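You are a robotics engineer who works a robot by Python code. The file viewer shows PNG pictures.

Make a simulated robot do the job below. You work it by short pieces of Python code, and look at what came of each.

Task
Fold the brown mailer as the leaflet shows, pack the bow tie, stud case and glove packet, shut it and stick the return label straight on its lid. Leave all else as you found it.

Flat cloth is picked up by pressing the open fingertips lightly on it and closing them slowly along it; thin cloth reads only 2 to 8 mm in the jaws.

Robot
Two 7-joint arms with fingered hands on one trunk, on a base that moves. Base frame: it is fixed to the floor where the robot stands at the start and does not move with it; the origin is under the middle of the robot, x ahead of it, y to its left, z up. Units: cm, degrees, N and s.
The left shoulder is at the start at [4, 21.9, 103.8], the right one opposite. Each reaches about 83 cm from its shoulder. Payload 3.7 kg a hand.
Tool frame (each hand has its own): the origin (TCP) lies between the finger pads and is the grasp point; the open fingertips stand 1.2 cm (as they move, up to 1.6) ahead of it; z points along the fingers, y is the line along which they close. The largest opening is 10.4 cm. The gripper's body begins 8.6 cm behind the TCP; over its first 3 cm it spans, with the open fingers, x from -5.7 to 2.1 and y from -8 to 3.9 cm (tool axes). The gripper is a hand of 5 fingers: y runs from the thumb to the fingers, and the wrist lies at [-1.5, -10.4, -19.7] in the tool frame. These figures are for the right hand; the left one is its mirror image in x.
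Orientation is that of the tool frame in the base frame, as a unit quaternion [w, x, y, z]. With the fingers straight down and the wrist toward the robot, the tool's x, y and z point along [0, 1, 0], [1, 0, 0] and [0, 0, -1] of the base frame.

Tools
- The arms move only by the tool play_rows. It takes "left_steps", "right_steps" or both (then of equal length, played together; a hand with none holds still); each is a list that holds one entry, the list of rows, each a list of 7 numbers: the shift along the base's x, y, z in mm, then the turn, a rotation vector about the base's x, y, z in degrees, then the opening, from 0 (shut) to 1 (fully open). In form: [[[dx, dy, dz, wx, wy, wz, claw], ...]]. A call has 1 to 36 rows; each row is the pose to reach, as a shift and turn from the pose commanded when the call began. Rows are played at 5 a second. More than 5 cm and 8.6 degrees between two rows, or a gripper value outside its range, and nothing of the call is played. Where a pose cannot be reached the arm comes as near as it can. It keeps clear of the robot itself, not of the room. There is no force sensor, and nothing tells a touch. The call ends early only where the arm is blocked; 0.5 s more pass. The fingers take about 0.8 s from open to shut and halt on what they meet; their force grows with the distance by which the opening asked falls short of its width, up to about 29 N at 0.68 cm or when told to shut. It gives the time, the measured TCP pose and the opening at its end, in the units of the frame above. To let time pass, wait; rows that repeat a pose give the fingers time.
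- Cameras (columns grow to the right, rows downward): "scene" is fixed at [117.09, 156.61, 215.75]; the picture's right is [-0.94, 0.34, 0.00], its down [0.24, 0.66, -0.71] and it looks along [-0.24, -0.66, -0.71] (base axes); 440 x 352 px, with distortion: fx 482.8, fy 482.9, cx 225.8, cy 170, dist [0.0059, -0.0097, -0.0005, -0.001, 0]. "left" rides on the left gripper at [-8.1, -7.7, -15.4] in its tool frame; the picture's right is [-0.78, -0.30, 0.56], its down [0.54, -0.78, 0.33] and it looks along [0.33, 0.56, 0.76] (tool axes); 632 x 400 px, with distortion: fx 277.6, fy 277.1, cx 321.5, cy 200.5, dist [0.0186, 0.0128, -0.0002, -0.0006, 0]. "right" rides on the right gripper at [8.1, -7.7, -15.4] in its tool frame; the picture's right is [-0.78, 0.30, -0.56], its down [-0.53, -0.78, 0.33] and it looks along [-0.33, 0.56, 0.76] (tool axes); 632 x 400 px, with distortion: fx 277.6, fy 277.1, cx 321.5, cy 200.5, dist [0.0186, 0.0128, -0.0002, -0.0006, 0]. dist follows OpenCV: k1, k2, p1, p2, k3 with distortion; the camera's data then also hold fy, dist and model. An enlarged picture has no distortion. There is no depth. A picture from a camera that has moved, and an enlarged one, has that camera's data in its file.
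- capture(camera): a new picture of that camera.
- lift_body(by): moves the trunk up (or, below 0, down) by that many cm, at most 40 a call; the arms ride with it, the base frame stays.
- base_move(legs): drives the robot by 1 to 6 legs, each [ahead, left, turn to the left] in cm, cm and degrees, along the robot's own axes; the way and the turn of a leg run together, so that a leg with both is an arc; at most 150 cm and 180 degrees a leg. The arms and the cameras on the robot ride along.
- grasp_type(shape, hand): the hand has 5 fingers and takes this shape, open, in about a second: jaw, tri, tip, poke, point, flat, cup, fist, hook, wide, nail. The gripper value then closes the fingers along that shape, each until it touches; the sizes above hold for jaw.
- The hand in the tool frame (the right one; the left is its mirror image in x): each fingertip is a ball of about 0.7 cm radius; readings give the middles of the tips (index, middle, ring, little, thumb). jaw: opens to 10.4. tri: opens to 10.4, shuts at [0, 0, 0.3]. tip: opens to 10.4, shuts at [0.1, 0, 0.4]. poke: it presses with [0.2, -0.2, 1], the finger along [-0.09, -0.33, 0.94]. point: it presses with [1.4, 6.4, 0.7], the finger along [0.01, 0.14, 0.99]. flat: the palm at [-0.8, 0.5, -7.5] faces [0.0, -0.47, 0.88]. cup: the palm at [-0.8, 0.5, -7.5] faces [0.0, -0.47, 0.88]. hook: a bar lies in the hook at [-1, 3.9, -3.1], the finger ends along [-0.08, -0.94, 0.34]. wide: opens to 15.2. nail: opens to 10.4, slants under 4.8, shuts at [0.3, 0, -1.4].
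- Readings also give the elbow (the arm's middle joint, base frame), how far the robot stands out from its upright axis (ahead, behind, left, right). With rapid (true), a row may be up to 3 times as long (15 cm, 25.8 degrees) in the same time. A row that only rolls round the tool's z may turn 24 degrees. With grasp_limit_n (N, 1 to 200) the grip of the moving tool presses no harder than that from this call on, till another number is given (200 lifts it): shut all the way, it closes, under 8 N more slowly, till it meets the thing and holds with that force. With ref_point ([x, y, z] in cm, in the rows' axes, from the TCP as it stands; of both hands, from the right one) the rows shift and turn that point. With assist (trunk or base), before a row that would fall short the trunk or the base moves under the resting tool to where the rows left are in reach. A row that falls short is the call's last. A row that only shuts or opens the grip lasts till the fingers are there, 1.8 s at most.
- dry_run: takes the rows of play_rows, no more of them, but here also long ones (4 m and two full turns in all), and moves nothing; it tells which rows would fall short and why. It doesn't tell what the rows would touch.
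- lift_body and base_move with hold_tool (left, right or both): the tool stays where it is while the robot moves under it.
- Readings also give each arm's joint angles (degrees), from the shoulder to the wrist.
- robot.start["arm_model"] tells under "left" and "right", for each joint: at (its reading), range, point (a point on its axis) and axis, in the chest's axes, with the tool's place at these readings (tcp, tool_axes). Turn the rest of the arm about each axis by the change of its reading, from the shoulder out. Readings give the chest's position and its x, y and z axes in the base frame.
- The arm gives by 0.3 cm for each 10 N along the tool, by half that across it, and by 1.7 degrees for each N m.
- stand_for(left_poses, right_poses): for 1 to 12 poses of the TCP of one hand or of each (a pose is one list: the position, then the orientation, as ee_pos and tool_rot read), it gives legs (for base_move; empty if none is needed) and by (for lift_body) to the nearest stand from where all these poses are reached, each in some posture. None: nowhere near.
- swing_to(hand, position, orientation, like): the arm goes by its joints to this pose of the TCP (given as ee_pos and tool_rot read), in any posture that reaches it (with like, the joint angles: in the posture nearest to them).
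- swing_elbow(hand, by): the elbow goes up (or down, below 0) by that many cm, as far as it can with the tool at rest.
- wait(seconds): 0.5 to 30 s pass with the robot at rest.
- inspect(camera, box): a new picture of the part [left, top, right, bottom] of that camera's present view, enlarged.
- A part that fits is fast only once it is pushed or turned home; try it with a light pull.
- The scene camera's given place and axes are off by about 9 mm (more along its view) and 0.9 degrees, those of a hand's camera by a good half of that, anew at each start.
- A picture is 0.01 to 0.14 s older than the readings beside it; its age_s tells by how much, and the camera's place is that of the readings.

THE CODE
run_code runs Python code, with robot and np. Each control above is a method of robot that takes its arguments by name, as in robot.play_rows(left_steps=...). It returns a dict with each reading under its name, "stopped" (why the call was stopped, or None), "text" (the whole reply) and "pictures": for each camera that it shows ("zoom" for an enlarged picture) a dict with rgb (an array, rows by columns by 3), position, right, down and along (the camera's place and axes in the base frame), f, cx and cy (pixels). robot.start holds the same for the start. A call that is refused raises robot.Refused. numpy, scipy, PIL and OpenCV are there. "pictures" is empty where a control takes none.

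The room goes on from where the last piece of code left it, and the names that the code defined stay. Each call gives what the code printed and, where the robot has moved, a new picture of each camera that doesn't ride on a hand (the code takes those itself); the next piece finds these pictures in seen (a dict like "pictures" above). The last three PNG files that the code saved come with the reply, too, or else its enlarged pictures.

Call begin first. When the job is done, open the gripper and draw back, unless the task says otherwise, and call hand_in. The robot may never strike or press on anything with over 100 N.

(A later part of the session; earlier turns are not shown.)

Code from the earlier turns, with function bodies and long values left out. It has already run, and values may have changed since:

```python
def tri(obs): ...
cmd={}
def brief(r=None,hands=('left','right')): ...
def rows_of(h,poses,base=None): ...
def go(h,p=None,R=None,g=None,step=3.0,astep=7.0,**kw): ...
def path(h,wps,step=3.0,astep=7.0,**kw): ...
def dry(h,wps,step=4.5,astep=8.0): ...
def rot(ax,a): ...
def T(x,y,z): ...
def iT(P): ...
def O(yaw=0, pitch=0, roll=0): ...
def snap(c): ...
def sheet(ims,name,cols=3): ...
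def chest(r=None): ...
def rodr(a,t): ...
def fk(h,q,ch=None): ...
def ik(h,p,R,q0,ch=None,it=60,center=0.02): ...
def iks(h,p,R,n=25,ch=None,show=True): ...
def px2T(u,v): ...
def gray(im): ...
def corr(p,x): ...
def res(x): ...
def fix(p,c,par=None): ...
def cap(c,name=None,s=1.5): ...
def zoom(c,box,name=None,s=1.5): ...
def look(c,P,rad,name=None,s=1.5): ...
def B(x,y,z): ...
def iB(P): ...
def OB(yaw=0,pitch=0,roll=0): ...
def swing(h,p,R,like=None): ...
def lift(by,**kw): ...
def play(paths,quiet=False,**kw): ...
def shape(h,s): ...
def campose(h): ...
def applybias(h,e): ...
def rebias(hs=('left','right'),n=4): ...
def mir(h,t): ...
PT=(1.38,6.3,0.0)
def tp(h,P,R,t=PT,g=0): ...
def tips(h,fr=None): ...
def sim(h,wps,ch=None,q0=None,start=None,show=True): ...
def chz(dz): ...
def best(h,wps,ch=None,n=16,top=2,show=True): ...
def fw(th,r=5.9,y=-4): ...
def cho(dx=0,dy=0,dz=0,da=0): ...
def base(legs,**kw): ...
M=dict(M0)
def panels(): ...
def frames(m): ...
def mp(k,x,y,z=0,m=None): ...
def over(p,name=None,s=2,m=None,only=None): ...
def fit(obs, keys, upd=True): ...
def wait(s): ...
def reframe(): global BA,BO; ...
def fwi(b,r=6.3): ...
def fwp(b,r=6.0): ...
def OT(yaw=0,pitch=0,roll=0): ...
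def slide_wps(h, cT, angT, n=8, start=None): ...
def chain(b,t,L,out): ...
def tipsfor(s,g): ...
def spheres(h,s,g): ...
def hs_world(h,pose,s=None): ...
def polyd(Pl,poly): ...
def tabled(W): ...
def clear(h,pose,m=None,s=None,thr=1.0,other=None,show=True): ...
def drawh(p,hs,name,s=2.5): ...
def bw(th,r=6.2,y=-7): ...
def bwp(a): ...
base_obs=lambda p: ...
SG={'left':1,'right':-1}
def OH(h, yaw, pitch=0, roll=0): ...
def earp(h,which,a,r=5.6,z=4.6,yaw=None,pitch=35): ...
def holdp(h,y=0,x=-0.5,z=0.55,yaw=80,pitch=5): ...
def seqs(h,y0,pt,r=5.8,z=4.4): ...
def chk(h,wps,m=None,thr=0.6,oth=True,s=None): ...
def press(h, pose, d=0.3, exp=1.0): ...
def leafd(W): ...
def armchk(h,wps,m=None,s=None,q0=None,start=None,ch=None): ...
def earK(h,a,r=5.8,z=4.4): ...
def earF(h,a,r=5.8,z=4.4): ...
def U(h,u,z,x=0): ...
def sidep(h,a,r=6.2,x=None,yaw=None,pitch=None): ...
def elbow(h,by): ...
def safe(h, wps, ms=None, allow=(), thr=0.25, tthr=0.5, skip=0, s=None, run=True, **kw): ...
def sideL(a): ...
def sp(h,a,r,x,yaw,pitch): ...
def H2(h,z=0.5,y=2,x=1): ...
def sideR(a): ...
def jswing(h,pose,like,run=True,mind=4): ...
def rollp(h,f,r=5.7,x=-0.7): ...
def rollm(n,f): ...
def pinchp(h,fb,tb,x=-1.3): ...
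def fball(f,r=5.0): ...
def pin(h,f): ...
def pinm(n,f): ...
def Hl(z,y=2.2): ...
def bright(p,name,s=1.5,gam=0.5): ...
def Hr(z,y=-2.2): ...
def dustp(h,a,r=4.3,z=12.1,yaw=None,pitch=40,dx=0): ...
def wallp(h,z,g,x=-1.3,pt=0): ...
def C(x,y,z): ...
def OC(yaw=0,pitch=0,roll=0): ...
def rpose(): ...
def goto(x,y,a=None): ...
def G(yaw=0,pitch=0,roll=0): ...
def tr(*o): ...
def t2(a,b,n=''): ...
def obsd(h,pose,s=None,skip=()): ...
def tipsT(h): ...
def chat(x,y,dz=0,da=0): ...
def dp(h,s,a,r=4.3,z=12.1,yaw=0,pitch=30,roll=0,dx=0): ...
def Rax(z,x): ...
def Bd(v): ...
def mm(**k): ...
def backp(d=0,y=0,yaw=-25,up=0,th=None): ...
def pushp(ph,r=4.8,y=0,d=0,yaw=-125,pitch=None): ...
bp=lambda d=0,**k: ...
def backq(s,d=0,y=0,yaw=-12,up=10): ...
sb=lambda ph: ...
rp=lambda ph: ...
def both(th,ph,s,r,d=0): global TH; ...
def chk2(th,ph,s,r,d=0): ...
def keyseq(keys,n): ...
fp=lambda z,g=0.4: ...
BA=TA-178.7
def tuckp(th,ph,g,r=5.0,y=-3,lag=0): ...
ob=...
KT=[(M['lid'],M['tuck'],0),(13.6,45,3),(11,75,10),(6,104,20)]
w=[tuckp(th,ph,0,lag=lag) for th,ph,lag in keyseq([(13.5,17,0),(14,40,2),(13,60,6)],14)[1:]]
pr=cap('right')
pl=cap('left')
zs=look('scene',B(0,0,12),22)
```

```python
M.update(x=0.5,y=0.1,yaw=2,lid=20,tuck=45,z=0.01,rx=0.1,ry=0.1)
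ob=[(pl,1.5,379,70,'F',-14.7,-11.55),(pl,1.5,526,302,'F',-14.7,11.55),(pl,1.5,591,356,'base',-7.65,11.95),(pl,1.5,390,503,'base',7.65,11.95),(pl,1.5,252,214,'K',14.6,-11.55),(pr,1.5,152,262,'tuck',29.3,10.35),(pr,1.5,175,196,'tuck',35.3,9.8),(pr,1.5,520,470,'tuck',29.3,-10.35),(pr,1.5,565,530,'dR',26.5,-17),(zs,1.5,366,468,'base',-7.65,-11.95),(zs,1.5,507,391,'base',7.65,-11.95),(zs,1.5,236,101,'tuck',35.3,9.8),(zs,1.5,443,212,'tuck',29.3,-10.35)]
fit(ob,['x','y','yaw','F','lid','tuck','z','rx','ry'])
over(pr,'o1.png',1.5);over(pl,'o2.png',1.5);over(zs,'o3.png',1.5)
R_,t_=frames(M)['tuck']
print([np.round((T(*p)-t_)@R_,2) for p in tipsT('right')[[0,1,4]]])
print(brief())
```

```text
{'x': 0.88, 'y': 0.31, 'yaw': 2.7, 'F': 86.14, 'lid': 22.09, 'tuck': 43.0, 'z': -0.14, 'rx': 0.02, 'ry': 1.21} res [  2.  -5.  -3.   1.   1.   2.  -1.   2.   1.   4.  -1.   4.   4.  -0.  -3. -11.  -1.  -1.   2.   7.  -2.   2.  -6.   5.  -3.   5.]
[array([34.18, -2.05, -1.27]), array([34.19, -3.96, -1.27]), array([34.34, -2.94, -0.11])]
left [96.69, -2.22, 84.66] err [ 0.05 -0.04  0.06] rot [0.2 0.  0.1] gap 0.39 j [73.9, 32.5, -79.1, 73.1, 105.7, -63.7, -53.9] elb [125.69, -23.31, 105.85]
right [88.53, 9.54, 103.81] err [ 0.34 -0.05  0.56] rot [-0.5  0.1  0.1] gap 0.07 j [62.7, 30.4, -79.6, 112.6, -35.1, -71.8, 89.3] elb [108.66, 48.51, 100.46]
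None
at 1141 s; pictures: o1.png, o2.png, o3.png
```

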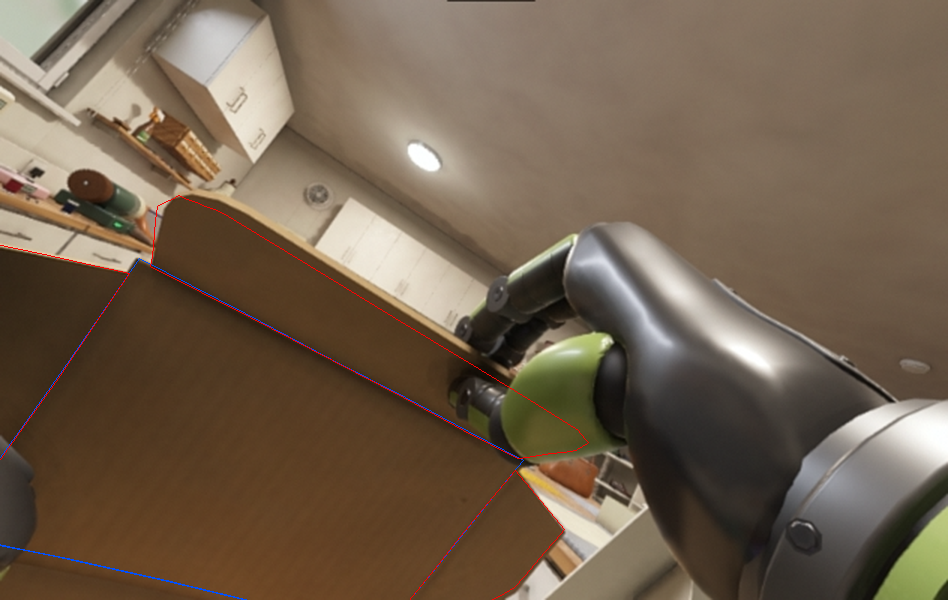

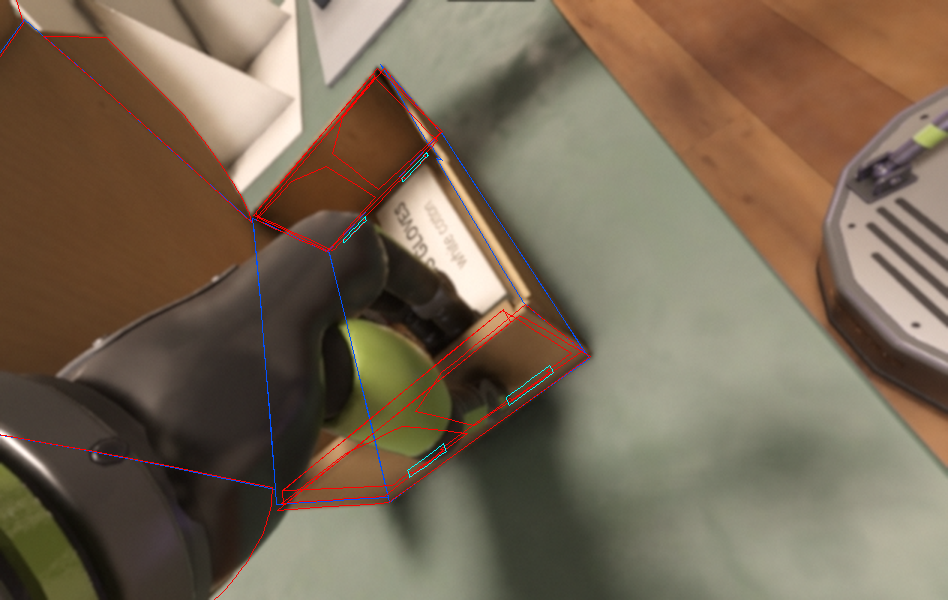

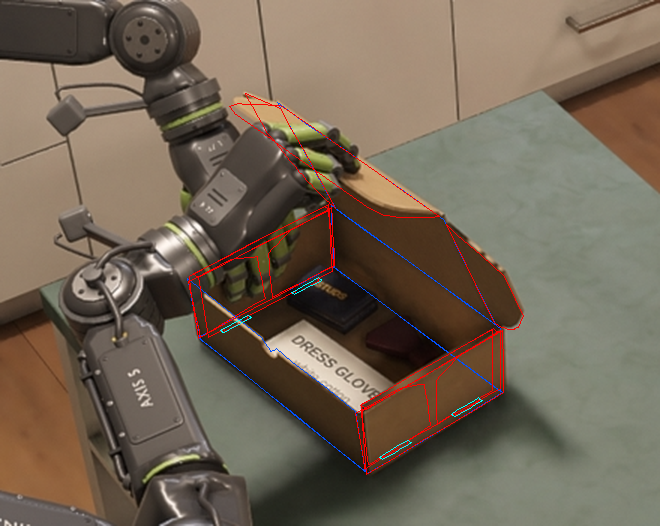

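```python
M.update(z=0,rx=0,ry=0);reframe()
print(iB(cmd['right'][0]),iB(tuckp(20,50,0)[0]))
keys=[(20,50,1),(11,72,5),(3,102,15)]
for k in keys[1:]: print(clear('right',tuckp(k[0],k[1],0,lag=k[2]),mm(lid=k[0],tuck=k[1]),thr=1.2,other=(tuple(cmd['left']),),show=False)[4:9])
w=[tuckp(th,ph,0,lag=lag) for th,ph,lag in keyseq(keys,16)]
play({'right':w})
M.update(lid=3,tuck=100)
pr=cap('right');over(pr,'o1.png',1.5)
pl=cap('left');over(pl,'o2.png',1.5)
zs=look('scene',B(0,0,12),22);over(zs,'o3.png',1.5)
```

```text
B at T [18.41 -3.33 80.  ] ang -169.94000866580149
[-0.94 -3.27 23.25] [-1.55 -3.   23.03]
[(-0.0, 'tuck', 'mid2'), (0.1, 'tuck', 'thumb2')]
[(-0.1, 'tuck', 'mid2'), (-0.0, 'tuck', 'thumb2')]
right [85.45, 7.83, 101.12] err [ 0.31 -0.11  0.34] rot [-0.5  0.1  0. ] gap 0.02 j [57.6, 24.3, -85.8, 88.6, -73.3, -70.2, 119.5] elb [109.58, 45.41, 97.43]
at 1145 s; pictures: scene, o1.png, o2.png, o3.png
```

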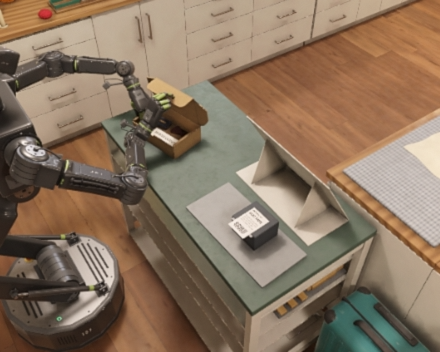

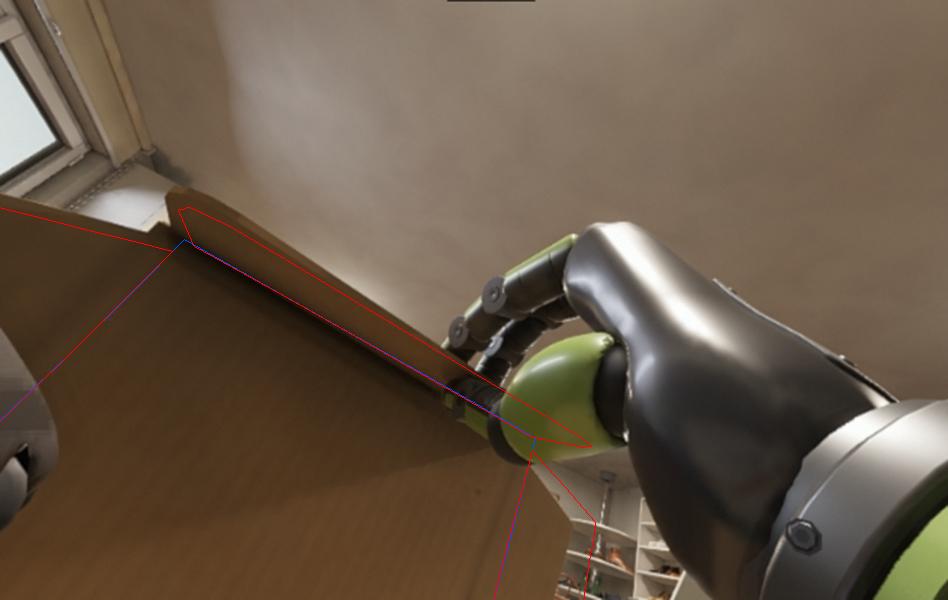

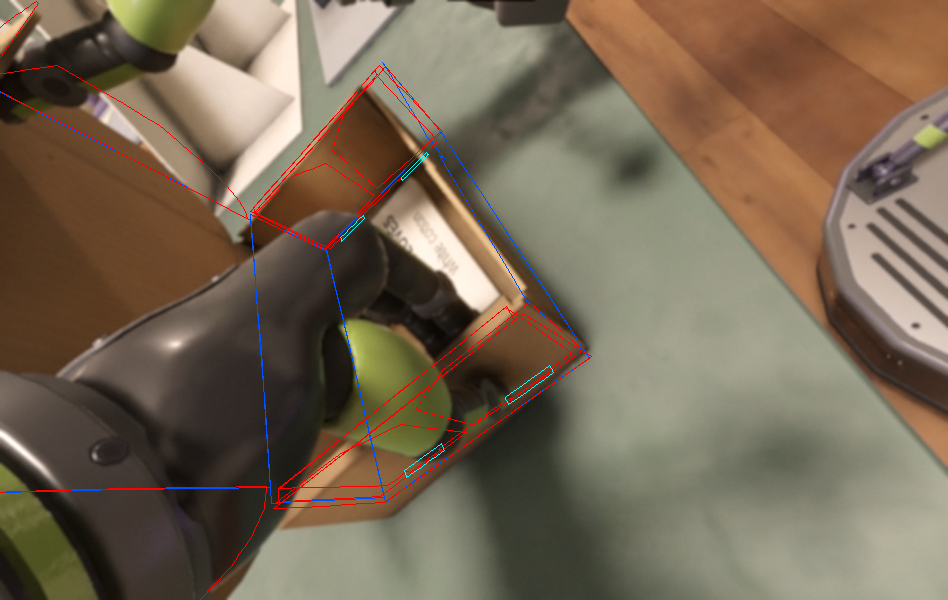

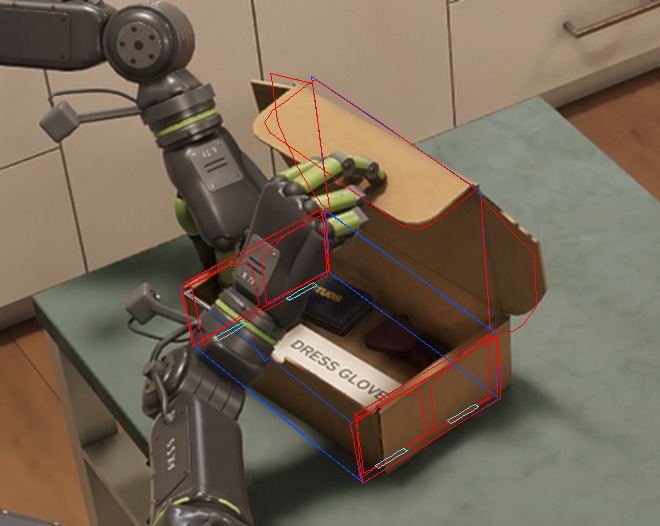

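```python
M.update(x=0.5,y=0.1,yaw=3,lid=10,tuck=88,z=0.01,rx=0.1,ry=0.1)
ob=[(pl,1.5,362,88,'F',-14.7,-11.55),(pl,1.5,522,293,'F',-14.7,11.55),(pl,1.5,586,343,'base',-7.65,11.95),(pl,1.5,392,516,'base',7.65,11.95),(pl,1.5,238,241,'K',14.6,-11.55),(pl,1.5,279,529,'sL',7.65,18.9),(pr,1.5,170,228,'tuck',29.3,10.35),(pr,1.5,176,190,'tuck',35.3,9.8),(pr,1.5,570,520,'dR',26.5,-17),(zs,1.5,383,472,'base',-7.65,-11.95),(zs,1.5,512,385,'base',7.65,-11.95),(zs,1.5,255,133,'tuck',35.3,9.8),(zs,1.5,474,187,'tuck',29.3,-10.35),(zs,1.5,294,88,'tuck',29.3,10.35),(zs,1.5,417,223,'tuck',35.3,-9.8)]
fit(ob,['x','y','yaw','F','lid','tuck','z','rx','ry'])
over(pr,'o1.png',1.5);over(pl,'o2.png',1.5);over(zs,'o3.png',1.5)
R_,t_=frames(M)['tuck']
print([np.round((T(*p)-t_)@R_,2) for p in tipsT('right')[[0,1,4]]])
```

```text
{'x': 0.99, 'y': 0.18, 'yaw': 5.33, 'F': 86.62, 'lid': 9.53, 'tuck': 93.75, 'z': -0.15, 'rx': -0.17, 'ry': 0.66} res [-2. -4. -2. -1.  2.  6.  1.  1. -0. -1.  2. -2. -0. -0. -0. -1. -0.  0.  4.  3.  0. -1. -4. -2.  1. -2.  3. -2.  2.  5.]
[array([33.81, -1.88, -0.84]), array([33.92, -3.92, -0.84]), array([34.23, -2.78,  0.33])]
at 1145 s; pictures: o1.png, o2.png, o3.png
```

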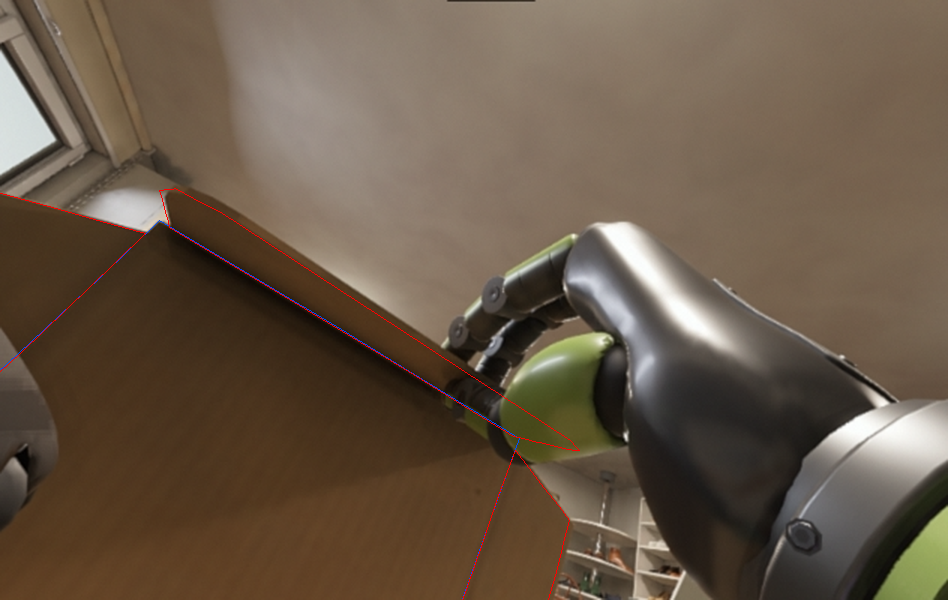

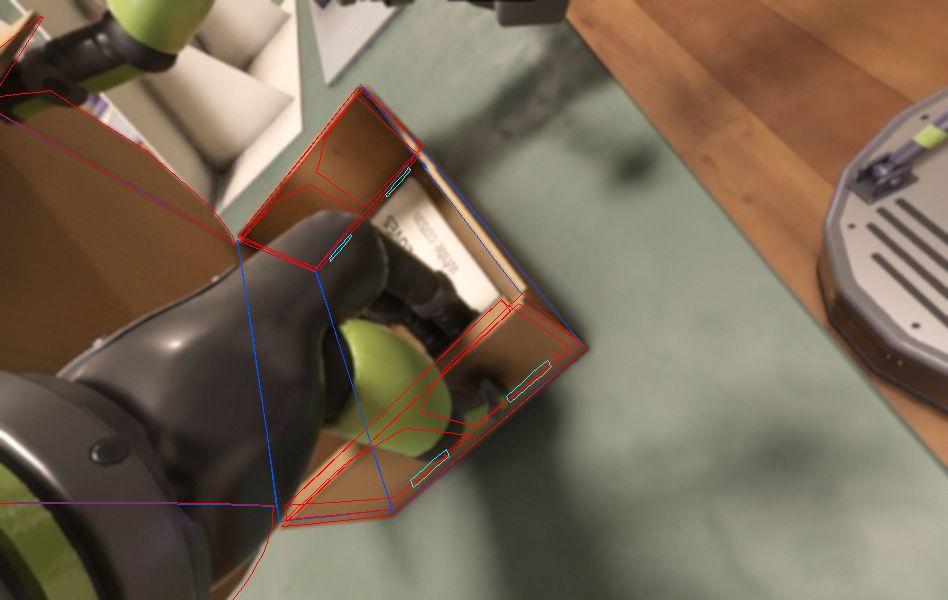

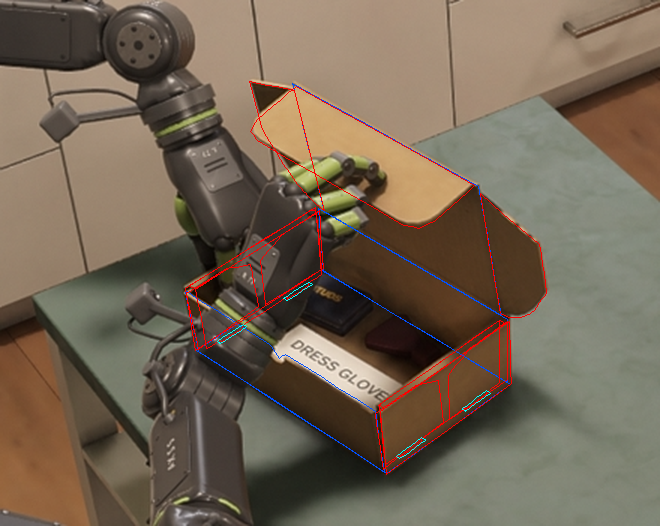

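```python
M.update(z=0,rx=0,ry=0);reframe()
print(iB(cmd['right'][0]),iB(tuckp(9.5,96,0)[0]))
w=[tuckp(th,ph,0,lag=lag) for th,ph,lag in keyseq([(9,98,18),(11,70,4)],8)]
play({'right':w})
go('right',g=0.35)
path('right',[tuckp(11,70,0.35,r=11,lag=4)],step=1.5)
M.update(lid=11,tuck=68)
go('left',g=0.4)
p,R_,g=cmd['left'];go('left',p+np.array([0,0,7]),step=2)
pr=cap('right');over(pr,'o1.png',1.5)
pl=cap('left');over(pl,'o2.png',1.5)
zs=look('scene',B(0,0,12),22);over(zs,'o3.png',1.5)
```

```text
B at T [17.46 -3.67 80.  ] ang -164.61030488073374
[ 1.23 -3.3  20.78] [ 0.87 -3.   20.6 ]
right [86.02, 7.75, 102.63] err [ 0.03 -0.32 -0.04] rot [-0.2  0.   0.3] gap 0.2 j [61.9, 31.1, -83.2, 101.6, -53.7, -59.6, 108.4] elb [108.78, 48.88, 99.94]
right [86.02, 7.88, 102.53] err [ 0.03 -0.19 -0.14] rot [-0.4 -0.1  0.1] gap 3.89 j [61.8, 31.1, -83.2, 101.6, -53.7, -59.7, 108.5] elb [108.96, 48.76, 99.66]
right [91.06, 10.83, 103.7] err [-0.07 -0.13 -0.07] rot [-0.4 -0.   0.2] gap 3.88 j [59.7, 37.2, -83.8, 115.8, -52.4, -65.5, 102.3] elb [109.93, 52.4, 99.53]
left [96.63, -2.11, 84.61] err [-0.01  0.07  0.01] rot [-0.1 -0.  -0. ] gap 4.26 j [74.4, 32.5, -79.2, 73.7, 105.3, -64.0, -53.3] elb [126.07, -23.28, 105.88]
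left [96.67, -1.93, 91.65] err [0.03 0.25 0.05] rot [-0.1 -0.  -0. ] gap 4.26 j [80.2, 33.2, -76.1, 76.3, 106.5, -70.2, -48.1] elb [125.64, -23.42, 108.92]
at 1153 s; pictures: scene, o1.png, o2.png, o3.png
```

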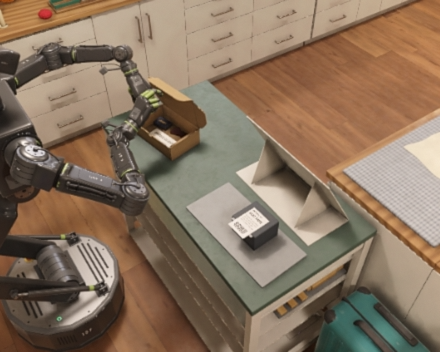

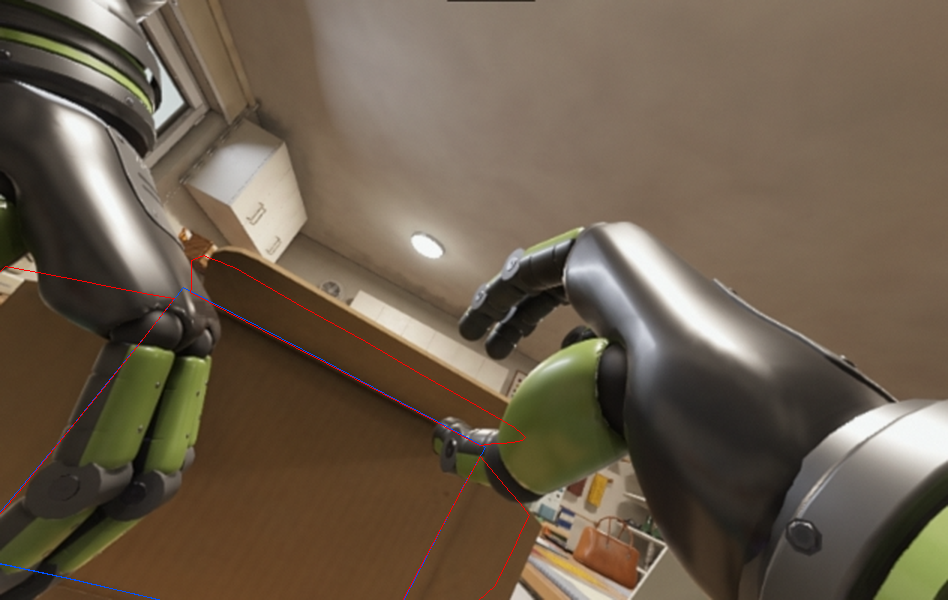

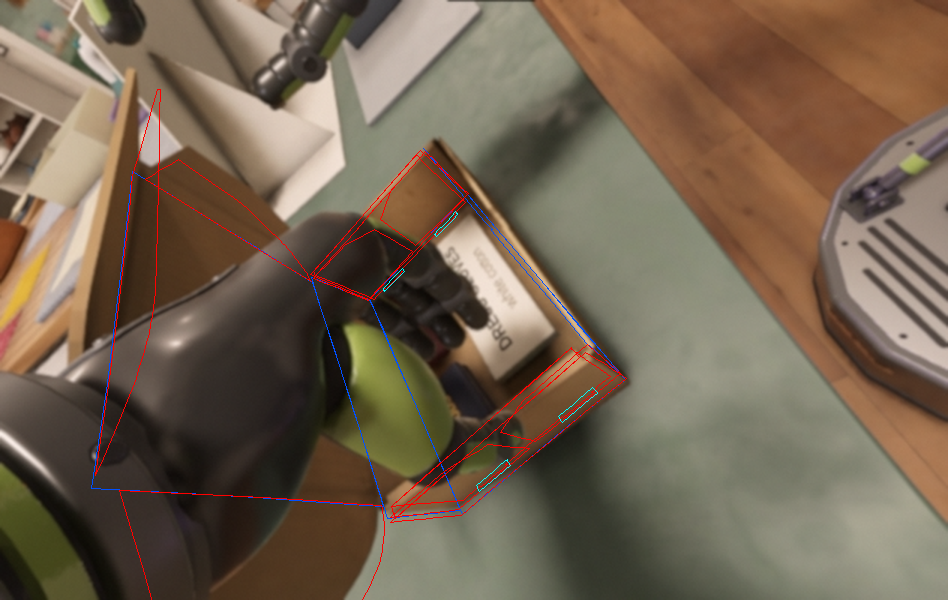

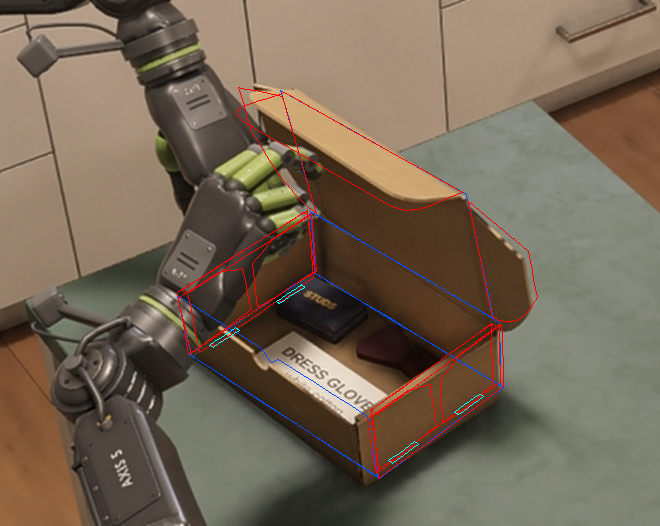

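```python
M.update(x=-0.1,y=0.1,yaw=-2,lid=11,tuck=58)
ob=[(pl,1.5,436,141,'F',-14.7,-11.55),(pl,1.5,594,345,'F',-14.7,11.55),(pl,1.5,628,381,'base',-7.65,11.95),(pl,1.5,465,512,'base',7.65,11.95),(pl,1.5,387,517,'sL',7.65,18.9),(pl,1.5,132,70,'tuck',35.3,-9.8),(pl,1.5,187,147,'dR',26.5,-17),(zs,1.5,364,485,'base',-7.65,-11.95),(zs,1.5,503,392,'base',7.65,-11.95),(zs,1.5,466,199,'tuck',29.3,-10.35),(zs,1.5,290,89,'tuck',29.3,10.35),(zs,1.5,393,196,'tuck',35.3,-9.8),(zs,1.5,357,420,'F',-14.7,-11.55)]
fit(ob,['x','y','yaw','F','lid','tuck']);reframe()
over(pl,'o2.png',1.5);over(zs,'o3.png',1.5)
def dq(h,a,th,r=4.3,s=4.9,yaw=None,pitch=30,d=0):
    k='dL' if h=='left' else 'dR';m=mm(lid=th,**{k:a});P=mp(k,14.6+s,SG[h]*(10.75+r),-0.88-d,m)
    return tp(h,P,OH(h,np.interp(a,[-25,110],[95,72]) if yaw is None else yaw,pitch))
for h,o in (('left','right'),('right','left')):
    k='dL' if h=='left' else 'dR';hp=holdp(o,8.7 if h=='left' else -9.55,-3.8,0.55,75,5)
    print(h,'holder',[c for c in clear(o,hp,mm(lid=25,**{k:110}),'point',thr=1.3,show=False) if c[1] not in('base','table')][:6])
    for a,th in ((-10,11),(30,25),(70,25),(110,15)):
        print('   ',a,clear(h,dq(h,a,th),mm(lid=th,**{k:a}),'point',thr=1.0,other=(hp,'point'),show=False)[:5])
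```

```text
{'x': -0.53, 'y': 0.0, 'yaw': -2.48, 'F': 85.54, 'lid': 9.68, 'tuck': 57.42} res [-2. -1. -1.  1.  3.  2. -4. -0.  2. -0.  0. -1. -3.  1.  4. -1. -4.  3. -7. -2. -1.  3.  9.  3. -3.  2.]
B at T [17.97 -3.54 80.  ] ang -167.08972065599386
left holder [(-1.5, 'tuck', 'wrist'), (1.0, 'F', 'thumb0')]
    -10 [(0.0, 'dL', 'idxTIP'), (0.1, 'dL', 'idx2')]
    30 [(0.0, 'dL', 'idxTIP'), (0.3, 'dL', 'idx2')]
    70 [(0.0, 'dL', 'idxTIP'), (0.3, 'dL', 'idx2')]
    110 [(0.1, 'dL', 'idxTIP'), (0.2, 'dL', 'idx2')]
right holder [(-1.6, 'tuck', 'wrist'), (0.5, 'iR', 'idx2'), (0.8, 'iR', 'idxTIP'), (0.9, 'eFR', 'idx2'), (1.0, 'F', 'thumb0'), (1.2, 'eFR', 'idxTIP')]
    -10 [(0.0, 'dR', 'idxTIP'), (0.1, 'dR', 'idx2')]
    30 [(0.0, 'dR', 'idxTIP'), (0.3, 'dR', 'idx2')]
    70 [(0.0, 'dR', 'idxTIP'), (0.3, 'dR', 'idx2')]
    110 [(0.1, 'dR', 'idxTIP'), (0.2, 'dR', 'idx2')]
at 1153 s; pictures: o2.png, o3.png
```

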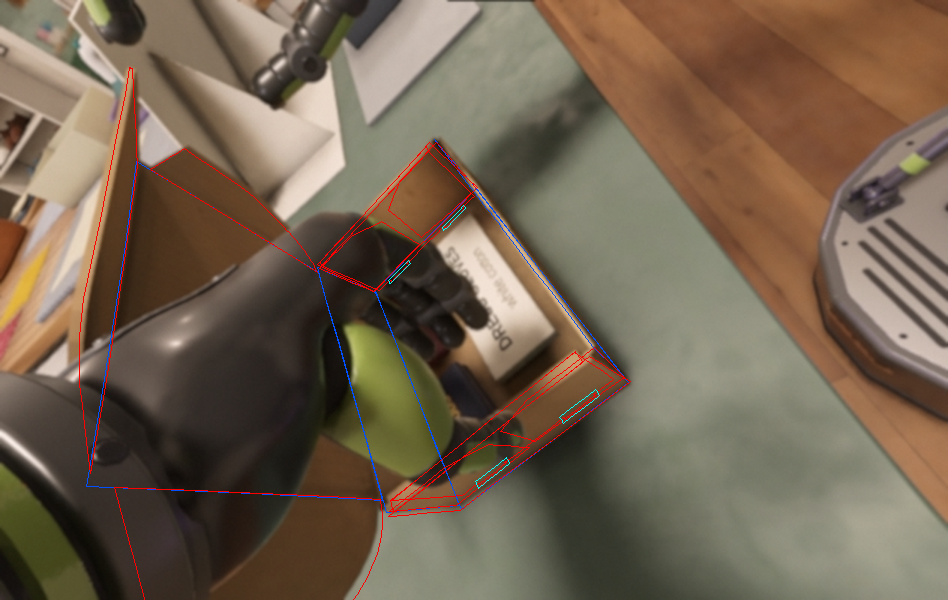

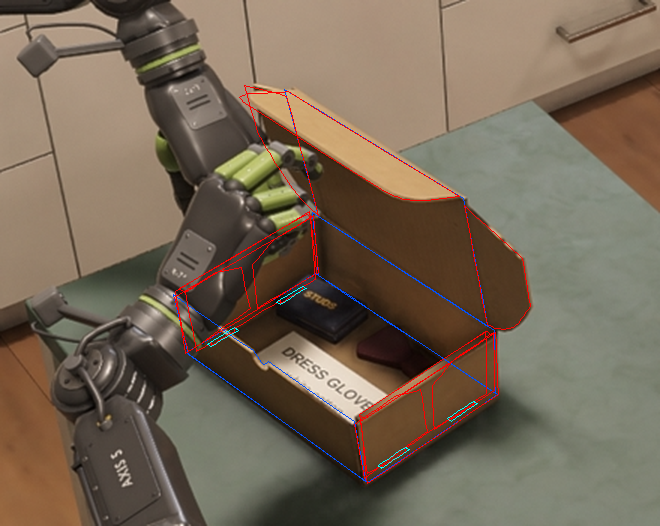

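```python
def holdq(h,x,y,yaw,pitch,roll,z=0.55): return tp(h,B(x,y,z),OB(-SG[h]*0,0)@np.eye(3) if False else rot('z',BA)@rot('y',-roll)@rot('z',-BA)@OH(h,yaw,pitch))
res=[]
for x in (-1.5,-2.5,-3.5):
 for yaw in (45,60,75,90):
  for pt in (-5,5,12):
   for rl in (0,6,12,18):
    hp=holdq('right',x,9.0,yaw,pt,rl)
    c=[c for c in clear('right',hp,mm(lid=30,dL=60),'point',thr=3,show=False)+clear('right',hp,mm(lid=20,dL=112),'point',thr=3,show=False) if c[1] not in('base','table')]
    c.sort();res.append((c[0][0],x,yaw,pt,rl,c[:3]))
res.sort(key=lambda r:-r[0])
for r in res[:8]: print(r)
```

```text
(0.8, -1.5, 75, 12, 12, [(0.8, 'tuck', 'wrist'), (1.1, 'F', 'flange'), (1.1, 'F', 'flange')])
(0.5, -2.5, 75, 12, 12, [(0.5, 'F', 'palm'), (0.5, 'F', 'palm'), (0.6, 'F', 'flange')])
(0.4, -1.5, 60, 12, 0, [(0.4, 'F', 'thumb0'), (0.4, 'F', 'thumb0'), (0.8, 'F', 'flange')])
(0.3, -3.5, 75, 12, 6, [(0.3, 'F', 'thumb0'), (0.3, 'F', 'thumb0'), (0.5, 'tuck', 'wrist')])
(0.2, -1.5, 60, 5, 6, [(0.2, 'tuck', 'wrist'), (0.3, 'F', 'thumb0'), (0.3, 'F', 'thumb0')])
(0.2, -1.5, 75, 12, 18, [(0.2, 'F', 'flange'), (0.2, 'F', 'flange'), (0.3, 'F', 'palm')])
(0.2, -2.5, 75, 12, 6, [(0.2, 'tuck', 'wrist'), (1.3, 'F', 'thumb0'), (1.3, 'F', 'thumb0')])
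(0.1, -1.5, 60, -5, 12, [(0.1, 'tuck', 'wrist'), (0.2, 'F', 'thumb0'), (0.2, 'F', 'thumb0')])
at 1153 s; pictures: none, as the robot has not moved
```

```python
p,R_,g=cmd['left']
safe('left',[(p+Bd([-1,6,6]),R_,0.4),(B(0,27,22),OH('left',70,20),0.4)])
safe('right',[(B(-12,-8,24),OB(15,50),0.4),(B(-9,-12,20),OB(55,15),0.4)])
shape('left','point');shape('right','point')
play({h:[[cmd[h][0],cmd[h][1],0]] for h in ('left','right')},quiet=True)
hq=lambda z=0.55:holdq('right',-2.2,9.0,75,12,10,z)
KD=[(-10,10),(30,22),(70,24),(112,16)]
for rx,ry in ((72,-12),(76,-12)):
    ch=chat(rx,ry);print(rx,ry)
    sim('left',[dq('left',-10,10,d=4)]+[dq('left',a,th,r=4.1,s=4.2) for a,th in KD],ch=ch)
    sim('right',[hq(14),hq()],ch=ch)
print(brief())
```

```text
left [100.42, -18.05, 102.19] err [-0.1   0.11  0.19] rot [-0.1 -0.1 -0.1] gap 4.26 j [78.7, 63.8, -66.2, 87.8, 119.5, -57.6, -42.2] elb [140.13, -31.92, 110.77]
right [90.98, 20.57, 99.87] err [ 0.09 -0.12 -0.13] rot [ 0.1 -0.3 -0.3] gap 4.17 j [129.5, 38.4, -145.9, 91.7, 1.7, 33.0, 101.3] elb [112.03, 53.79, 128.3]
point [[-1.36, 6.77, -0.2], [1.05, -0.63, -5.57], [2.38, -1.11, -5.72], [3.71, -1.02, -6.04], [-1.76, 3.29, -2.72]] 0.01
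point [[1.44, 6.46, -0.12], [-1.02, -0.68, -5.42], [-2.47, -1.03, -5.81], [-3.74, -1.05, -6.25], [1.79, 3.44, -2.68]] 0.01
72 -12
[ 67.  19. -38.  30. 108. -81. -86.] e 0.0 m 28 elb [ 40. -43. 103.] wr [ 11. -45. 102.]
[ 55.  25. -32.  52. 104. -77. -76.] e 0.0 m 38 elb [ 44. -46.  98.] wr [ 14. -44. 100.]
[ 42.  31. -28.  77. 100. -67. -62.] e 0.0 m 48 elb [ 49. -50.  94.] wr [ 21. -43.  99.]
[ 34.  33. -29.  90.  92. -56. -50.] e 0.0 m 54 elb [ 52. -51.  92.] wr [ 25. -40.  98.]
[ 33.  33. -32.  98.  79. -49. -35.] e 0.0 m 46 elb [ 52. -50.  91.] wr [ 28. -36.  99.]
[ 91.  43. -99.  92. -51.  41. 117.] e 0.0 m 48 elb [ 43.  30. 113.] wr [ 23.   9. 109.]
[ 69.  40. -91.  83. -58.  37. 105.] e 0.0 m 56 elb [ 43.  28. 104.] wr [23.  9. 96.]
76 -12
[ 78.  10. -37.   3. 106. -83. -98.] e 2.1 m 1 elb [ 41. -38. 108.] wr [ 13. -44. 102.]
[  82.    7.  -28.    3.   98.  -87. -106.] e 8.5 m 1 elb [ 41. -37. 111.] wr [ 12. -41. 106.]
[ 169.  -22.  -35.    3.   90. -114. -171.] e 98.9 m 1 elb [ 68. -21. 142.] wr [ 62. -10. 169.]
[ 169.  -22.  -43.    3.   83. -114. -171.] e 96.9 m 1 elb [ 68. -21. 142.] wr [ 62. -10. 169.]
[ 169.  -22.  -50.    3.   76. -113. -171.] e 95.9 m 1 elb [ 68. -20. 142.] wr [ 62. -10. 168.]
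[ 90.  38. -97.  80. -47.  46. 111.] e 0.0 m 50 elb [ 45.  28. 113.] wr [ 23.   9. 109.]
[ 69.  34. -87.  71. -54.  43.  99.] e 0.0 m 57 elb [ 46.  26. 103.] wr [23.  9. 96.]
left [100.23, -18.03, 102.1] err [-0.29  0.13  0.1 ] rot [-0.1  0.1 -0.1] gap 9.61 j [77.6, 63.8, -65.0, 88.1, 119.4, -57.5, -42.4] elb [139.98, -31.87, 110.56]
right [91.04, 20.7, 99.97] err [ 0.15  0.01 -0.03] rot [ 0.  -0.3 -0.3] gap 9.59 j [129.8, 38.5, -146.0, 91.9, 1.6, 33.0, 101.4] elb [111.72, 53.94, 128.05]
None
at 1169 s; pictures: scene
```

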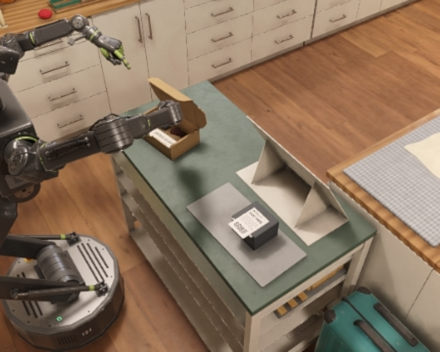

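```python
elbow('right',-16)
p,R_,g=cmd['right']
safe('right',[(T(36,20,108),R_,0)])
print(brief())
tgt=(T(34,18,108),G(70,10),0)
iks('right',tgt[0],tgt[1],20)
jswing('right',tgt,[70,50,-55,100,100,-75,-35],run=False)
```

```text
right [91.04, 20.68, 99.94] err [ 0.15 -0.01 -0.06] rot [ 0.  -0.3 -0.3] gap 9.59 j [88.2, 51.7, -80.3, 91.8, -64.2, 52.7, 145.9] elb [110.52, 58.54, 112.28]
right [100.03, 33.13, 107.87] err [-0.06  0.01 -0.13] rot [ 0.  -0.2 -0.3] gap 9.59 j [94.6, 76.3, -72.4, 109.4, -54.0, 65.6, 147.1] elb [120.12, 68.13, 114.04]
left [100.4, -18.02, 102.06] err [-0.12  0.14  0.06] rot [ 0.1  0.  -0.1] gap 9.61 j [78.3, 63.5, -65.0, 87.6, 119.3, -58.2, -42.0] elb [139.95, -32.27, 110.35]
right [100.03, 33.13, 107.87] err [-0.06  0.01 -0.13] rot [ 0.  -0.2 -0.3] gap 9.59 j [94.6, 76.3, -72.4, 109.4, -54.0, 65.6, 147.1] elb [120.12, 68.13, 114.04]
None
margin 35 [ 75.  62. -45. 105. 112. -80. -24.] elbow(T) [ 57.  46. 110.]
margin 25 [112.  68. -92. 105. -53.  65. 147.] elbow(T) [ 60.  48. 117.]
margin 19 [-22. 128.  24. 105. -15.  48. 118.] elbow(T) [ 64.  43. 130.]
margin 5 [ 144.  -18.  134.  105. -101.  -95. -131.] elbow(T) [ 55.  10. 136.]
margin 1 [ -16.  146.    3.  105. -162.  -49.  -90.] elbow(T) [ 64.  37. 137.]
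target [ 76.  63. -46. 105. 113. -80. -25.] e 0.00 clearance 21.9
at 1173 s; pictures: scene
```

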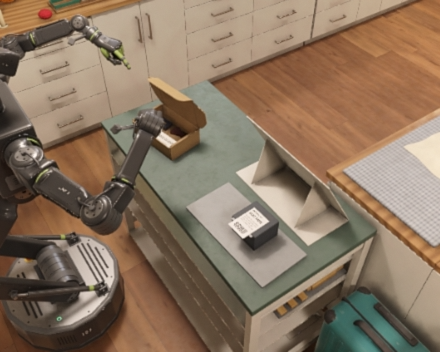

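```python
jswing('right',tgt,[70,50,-55,100,100,-75,-35])
# keep the hands clear of the box while the base moves in
go('right',T(42,20,108));go('left',B(-6,27,24))
goto(71,-10,181)
rebias(n=2)
print(brief())
safe('right',[(hq(16)[0]+Bd([-7,-4,0]),hq()[1],0),(hq(10)[0]+Bd([-2,0,0]),hq()[1],0),hq(4)])
rebias('right',2)
pr=cap('right');over(pr,'o1.png',1.5)
pl=cap('left');over(pl,'o2.png',1.5)
```

```text
target [ 76.  63. -46. 105. 113. -80. -25.] e 0.00 clearance 21.9
right [98.69, 30.71, 108.08] err [0.05 0.02 0.08] rot [-0.  -0.2 -0.3] gap 9.59 j [75.0, 62.5, -44.6, 104.9, 112.4, -80.1, -24.4] elb [114.73, 63.44, 110.09]
right [105.93, 34.42, 108.05] err [ 0.02 -0.15  0.05] rot [ 0.   0.3 -0. ] gap 9.59 j [68.9, 77.8, -38.6, 119.2, 121.7, -75.8, -24.1] elb [121.25, 68.76, 111.13]
left [105.97, -15.5, 104.08] err [ 0.1  -0.05  0.08] rot [ 0.1  0.1 -0.2] gap 9.61 j [78.2, 72.6, -63.5, 102.6, 119.2, -55.8, -34.3] elb [144.68, -32.74, 111.26]
None [141.18, 12.54, -165.0] T: [ 70.77  -9.8  112.58] [53.2, 36.7, 58.5, 59.9]
(array([70.77, -9.8 ]), np.float64(-178.92980949687953))
bias left [ 0.    0.08 -0.18  0.   -0.01  0.05]
bias right [ 0.02  0.04 -0.06  0.    0.    0.06]
left [100.98, -23.95, 103.92] err [-0.01  0.05 -0.06] rot [-0.   0.  -0.1] gap 9.61 j [78.0, 72.6, -63.4, 102.7, 119.1, -55.7, -34.3] elb [139.92, -41.2, 111.17]
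right [100.6, 26.09, 107.95] err [ 0.03 -0.02 -0.08] rot [0.  0.  0.1] gap 9.59 j [68.8, 77.8, -38.6, 119.2, 121.8, -75.9, -24.1] elb [116.06, 60.29, 111.31]
None
right [91.58, 4.36, 82.61] err [ 0.08 -0.17 -0.05] rot [-0.  -0.1  0.1] gap 9.59 j [51.6, 36.1, -58.1, 90.9, 93.3, -54.6, -56.2] elb [106.21, 44.01, 97.03]
bias right [ 0.15  0.01  0.   -0.04 -0.01  0.09]
at 1187 s; pictures: scene, o1.png, o2.png
```

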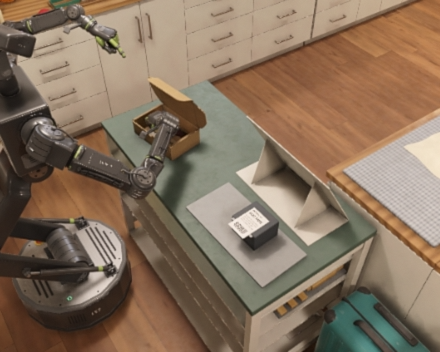

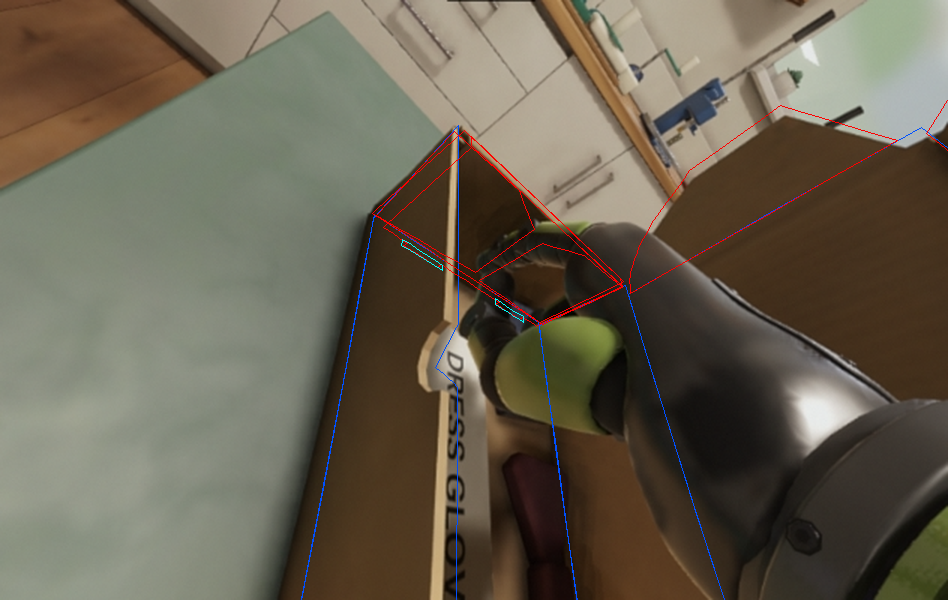

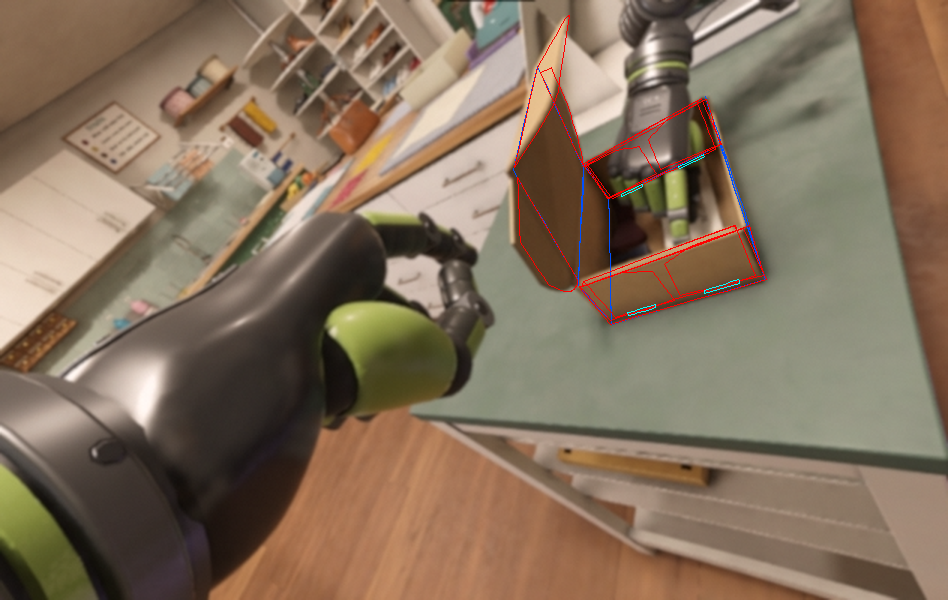

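```python
press('right',hq())
dq2=lambda h,a,th,**k: dq(h,a,th,r=4.0,s=4.6,**k)
p0=dq2('left',0,9,d=2.0)
w=[(p0[0]+Bd([0,10,4]),p0[1],0),(p0[0]+Bd([0,4,0]),p0[1],0),p0]
sim('left',w)
safe('left',w)
rebias('left',2)
pl=cap('left');over(pl,'o2.png',1.5)
print(iB(T(*tipsT('left')[0])),iB(p0[0]+p0[1]@mir('left',PT)))
```

```text
press right e0 0.12 now 0.50 [-2.19  9.13  1.01]
[ 60.  40. -38.  53. 118. -84. -78.] e 0.0 m 31 elb [ 45. -52. 102.] wr [ 16. -54. 105.]
[ 55.  32. -33.  53. 110. -80. -77.] e 0.0 m 35 elb [ 44. -48.  98.] wr [ 15. -48. 101.]
[ 55.  28. -32.  54. 106. -78. -75.] e 0.0 m 37 elb [ 43. -46.  98.] wr [ 14. -45. 101.]
left [87.22, -17.1, 89.19] err [0.   0.17 0.16] rot [-0.   0.1 -0.1] gap 9.61 j [65.5, 36.0, -61.9, 55.4, 131.8, -66.2, -80.4] elb [123.59, -32.51, 102.44]
bias left [-0.01 -0.    0.07  0.05  0.19 -0.04]
[ 9.95 14.84 12.23] [10.01 14.75 12.18]
at 1192 s; pictures: scene, o2.png
```

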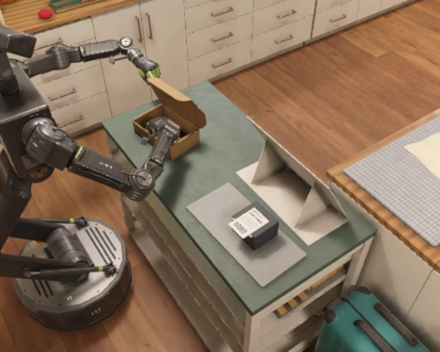

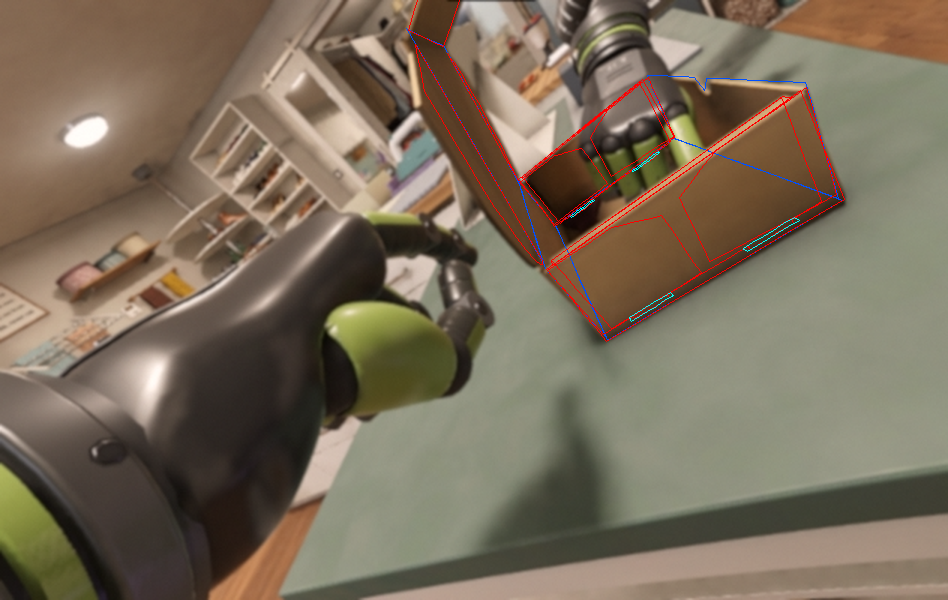

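```python
w=[dq2('left',a,th) for a,th in keyseq([(-5,9),(15,16),(35,21),(55,21),(75,19)],18)]
play({'left':w})
M.update(dL=72,lid=19)
pl=cap('left');over(pl,'o2.png',1.5)
pr=cap('right');over(pr,'o1.png',1.5)
zs=look('scene',B(0,0,12),22);over(zs,'o3.png',1.5)
```

```text
left [93.85, -12.21, 87.58] err [ 0.06 -0.44  0.18] rot [ 0.6 -0.2  0.6] gap 9.61 j [57.1, 52.9, -68.2, 94.8, 122.0, -32.3, -57.3] elb [132.23, -37.42, 101.99]
at 1196 s; pictures: scene, o2.png, o1.png, o3.png
```

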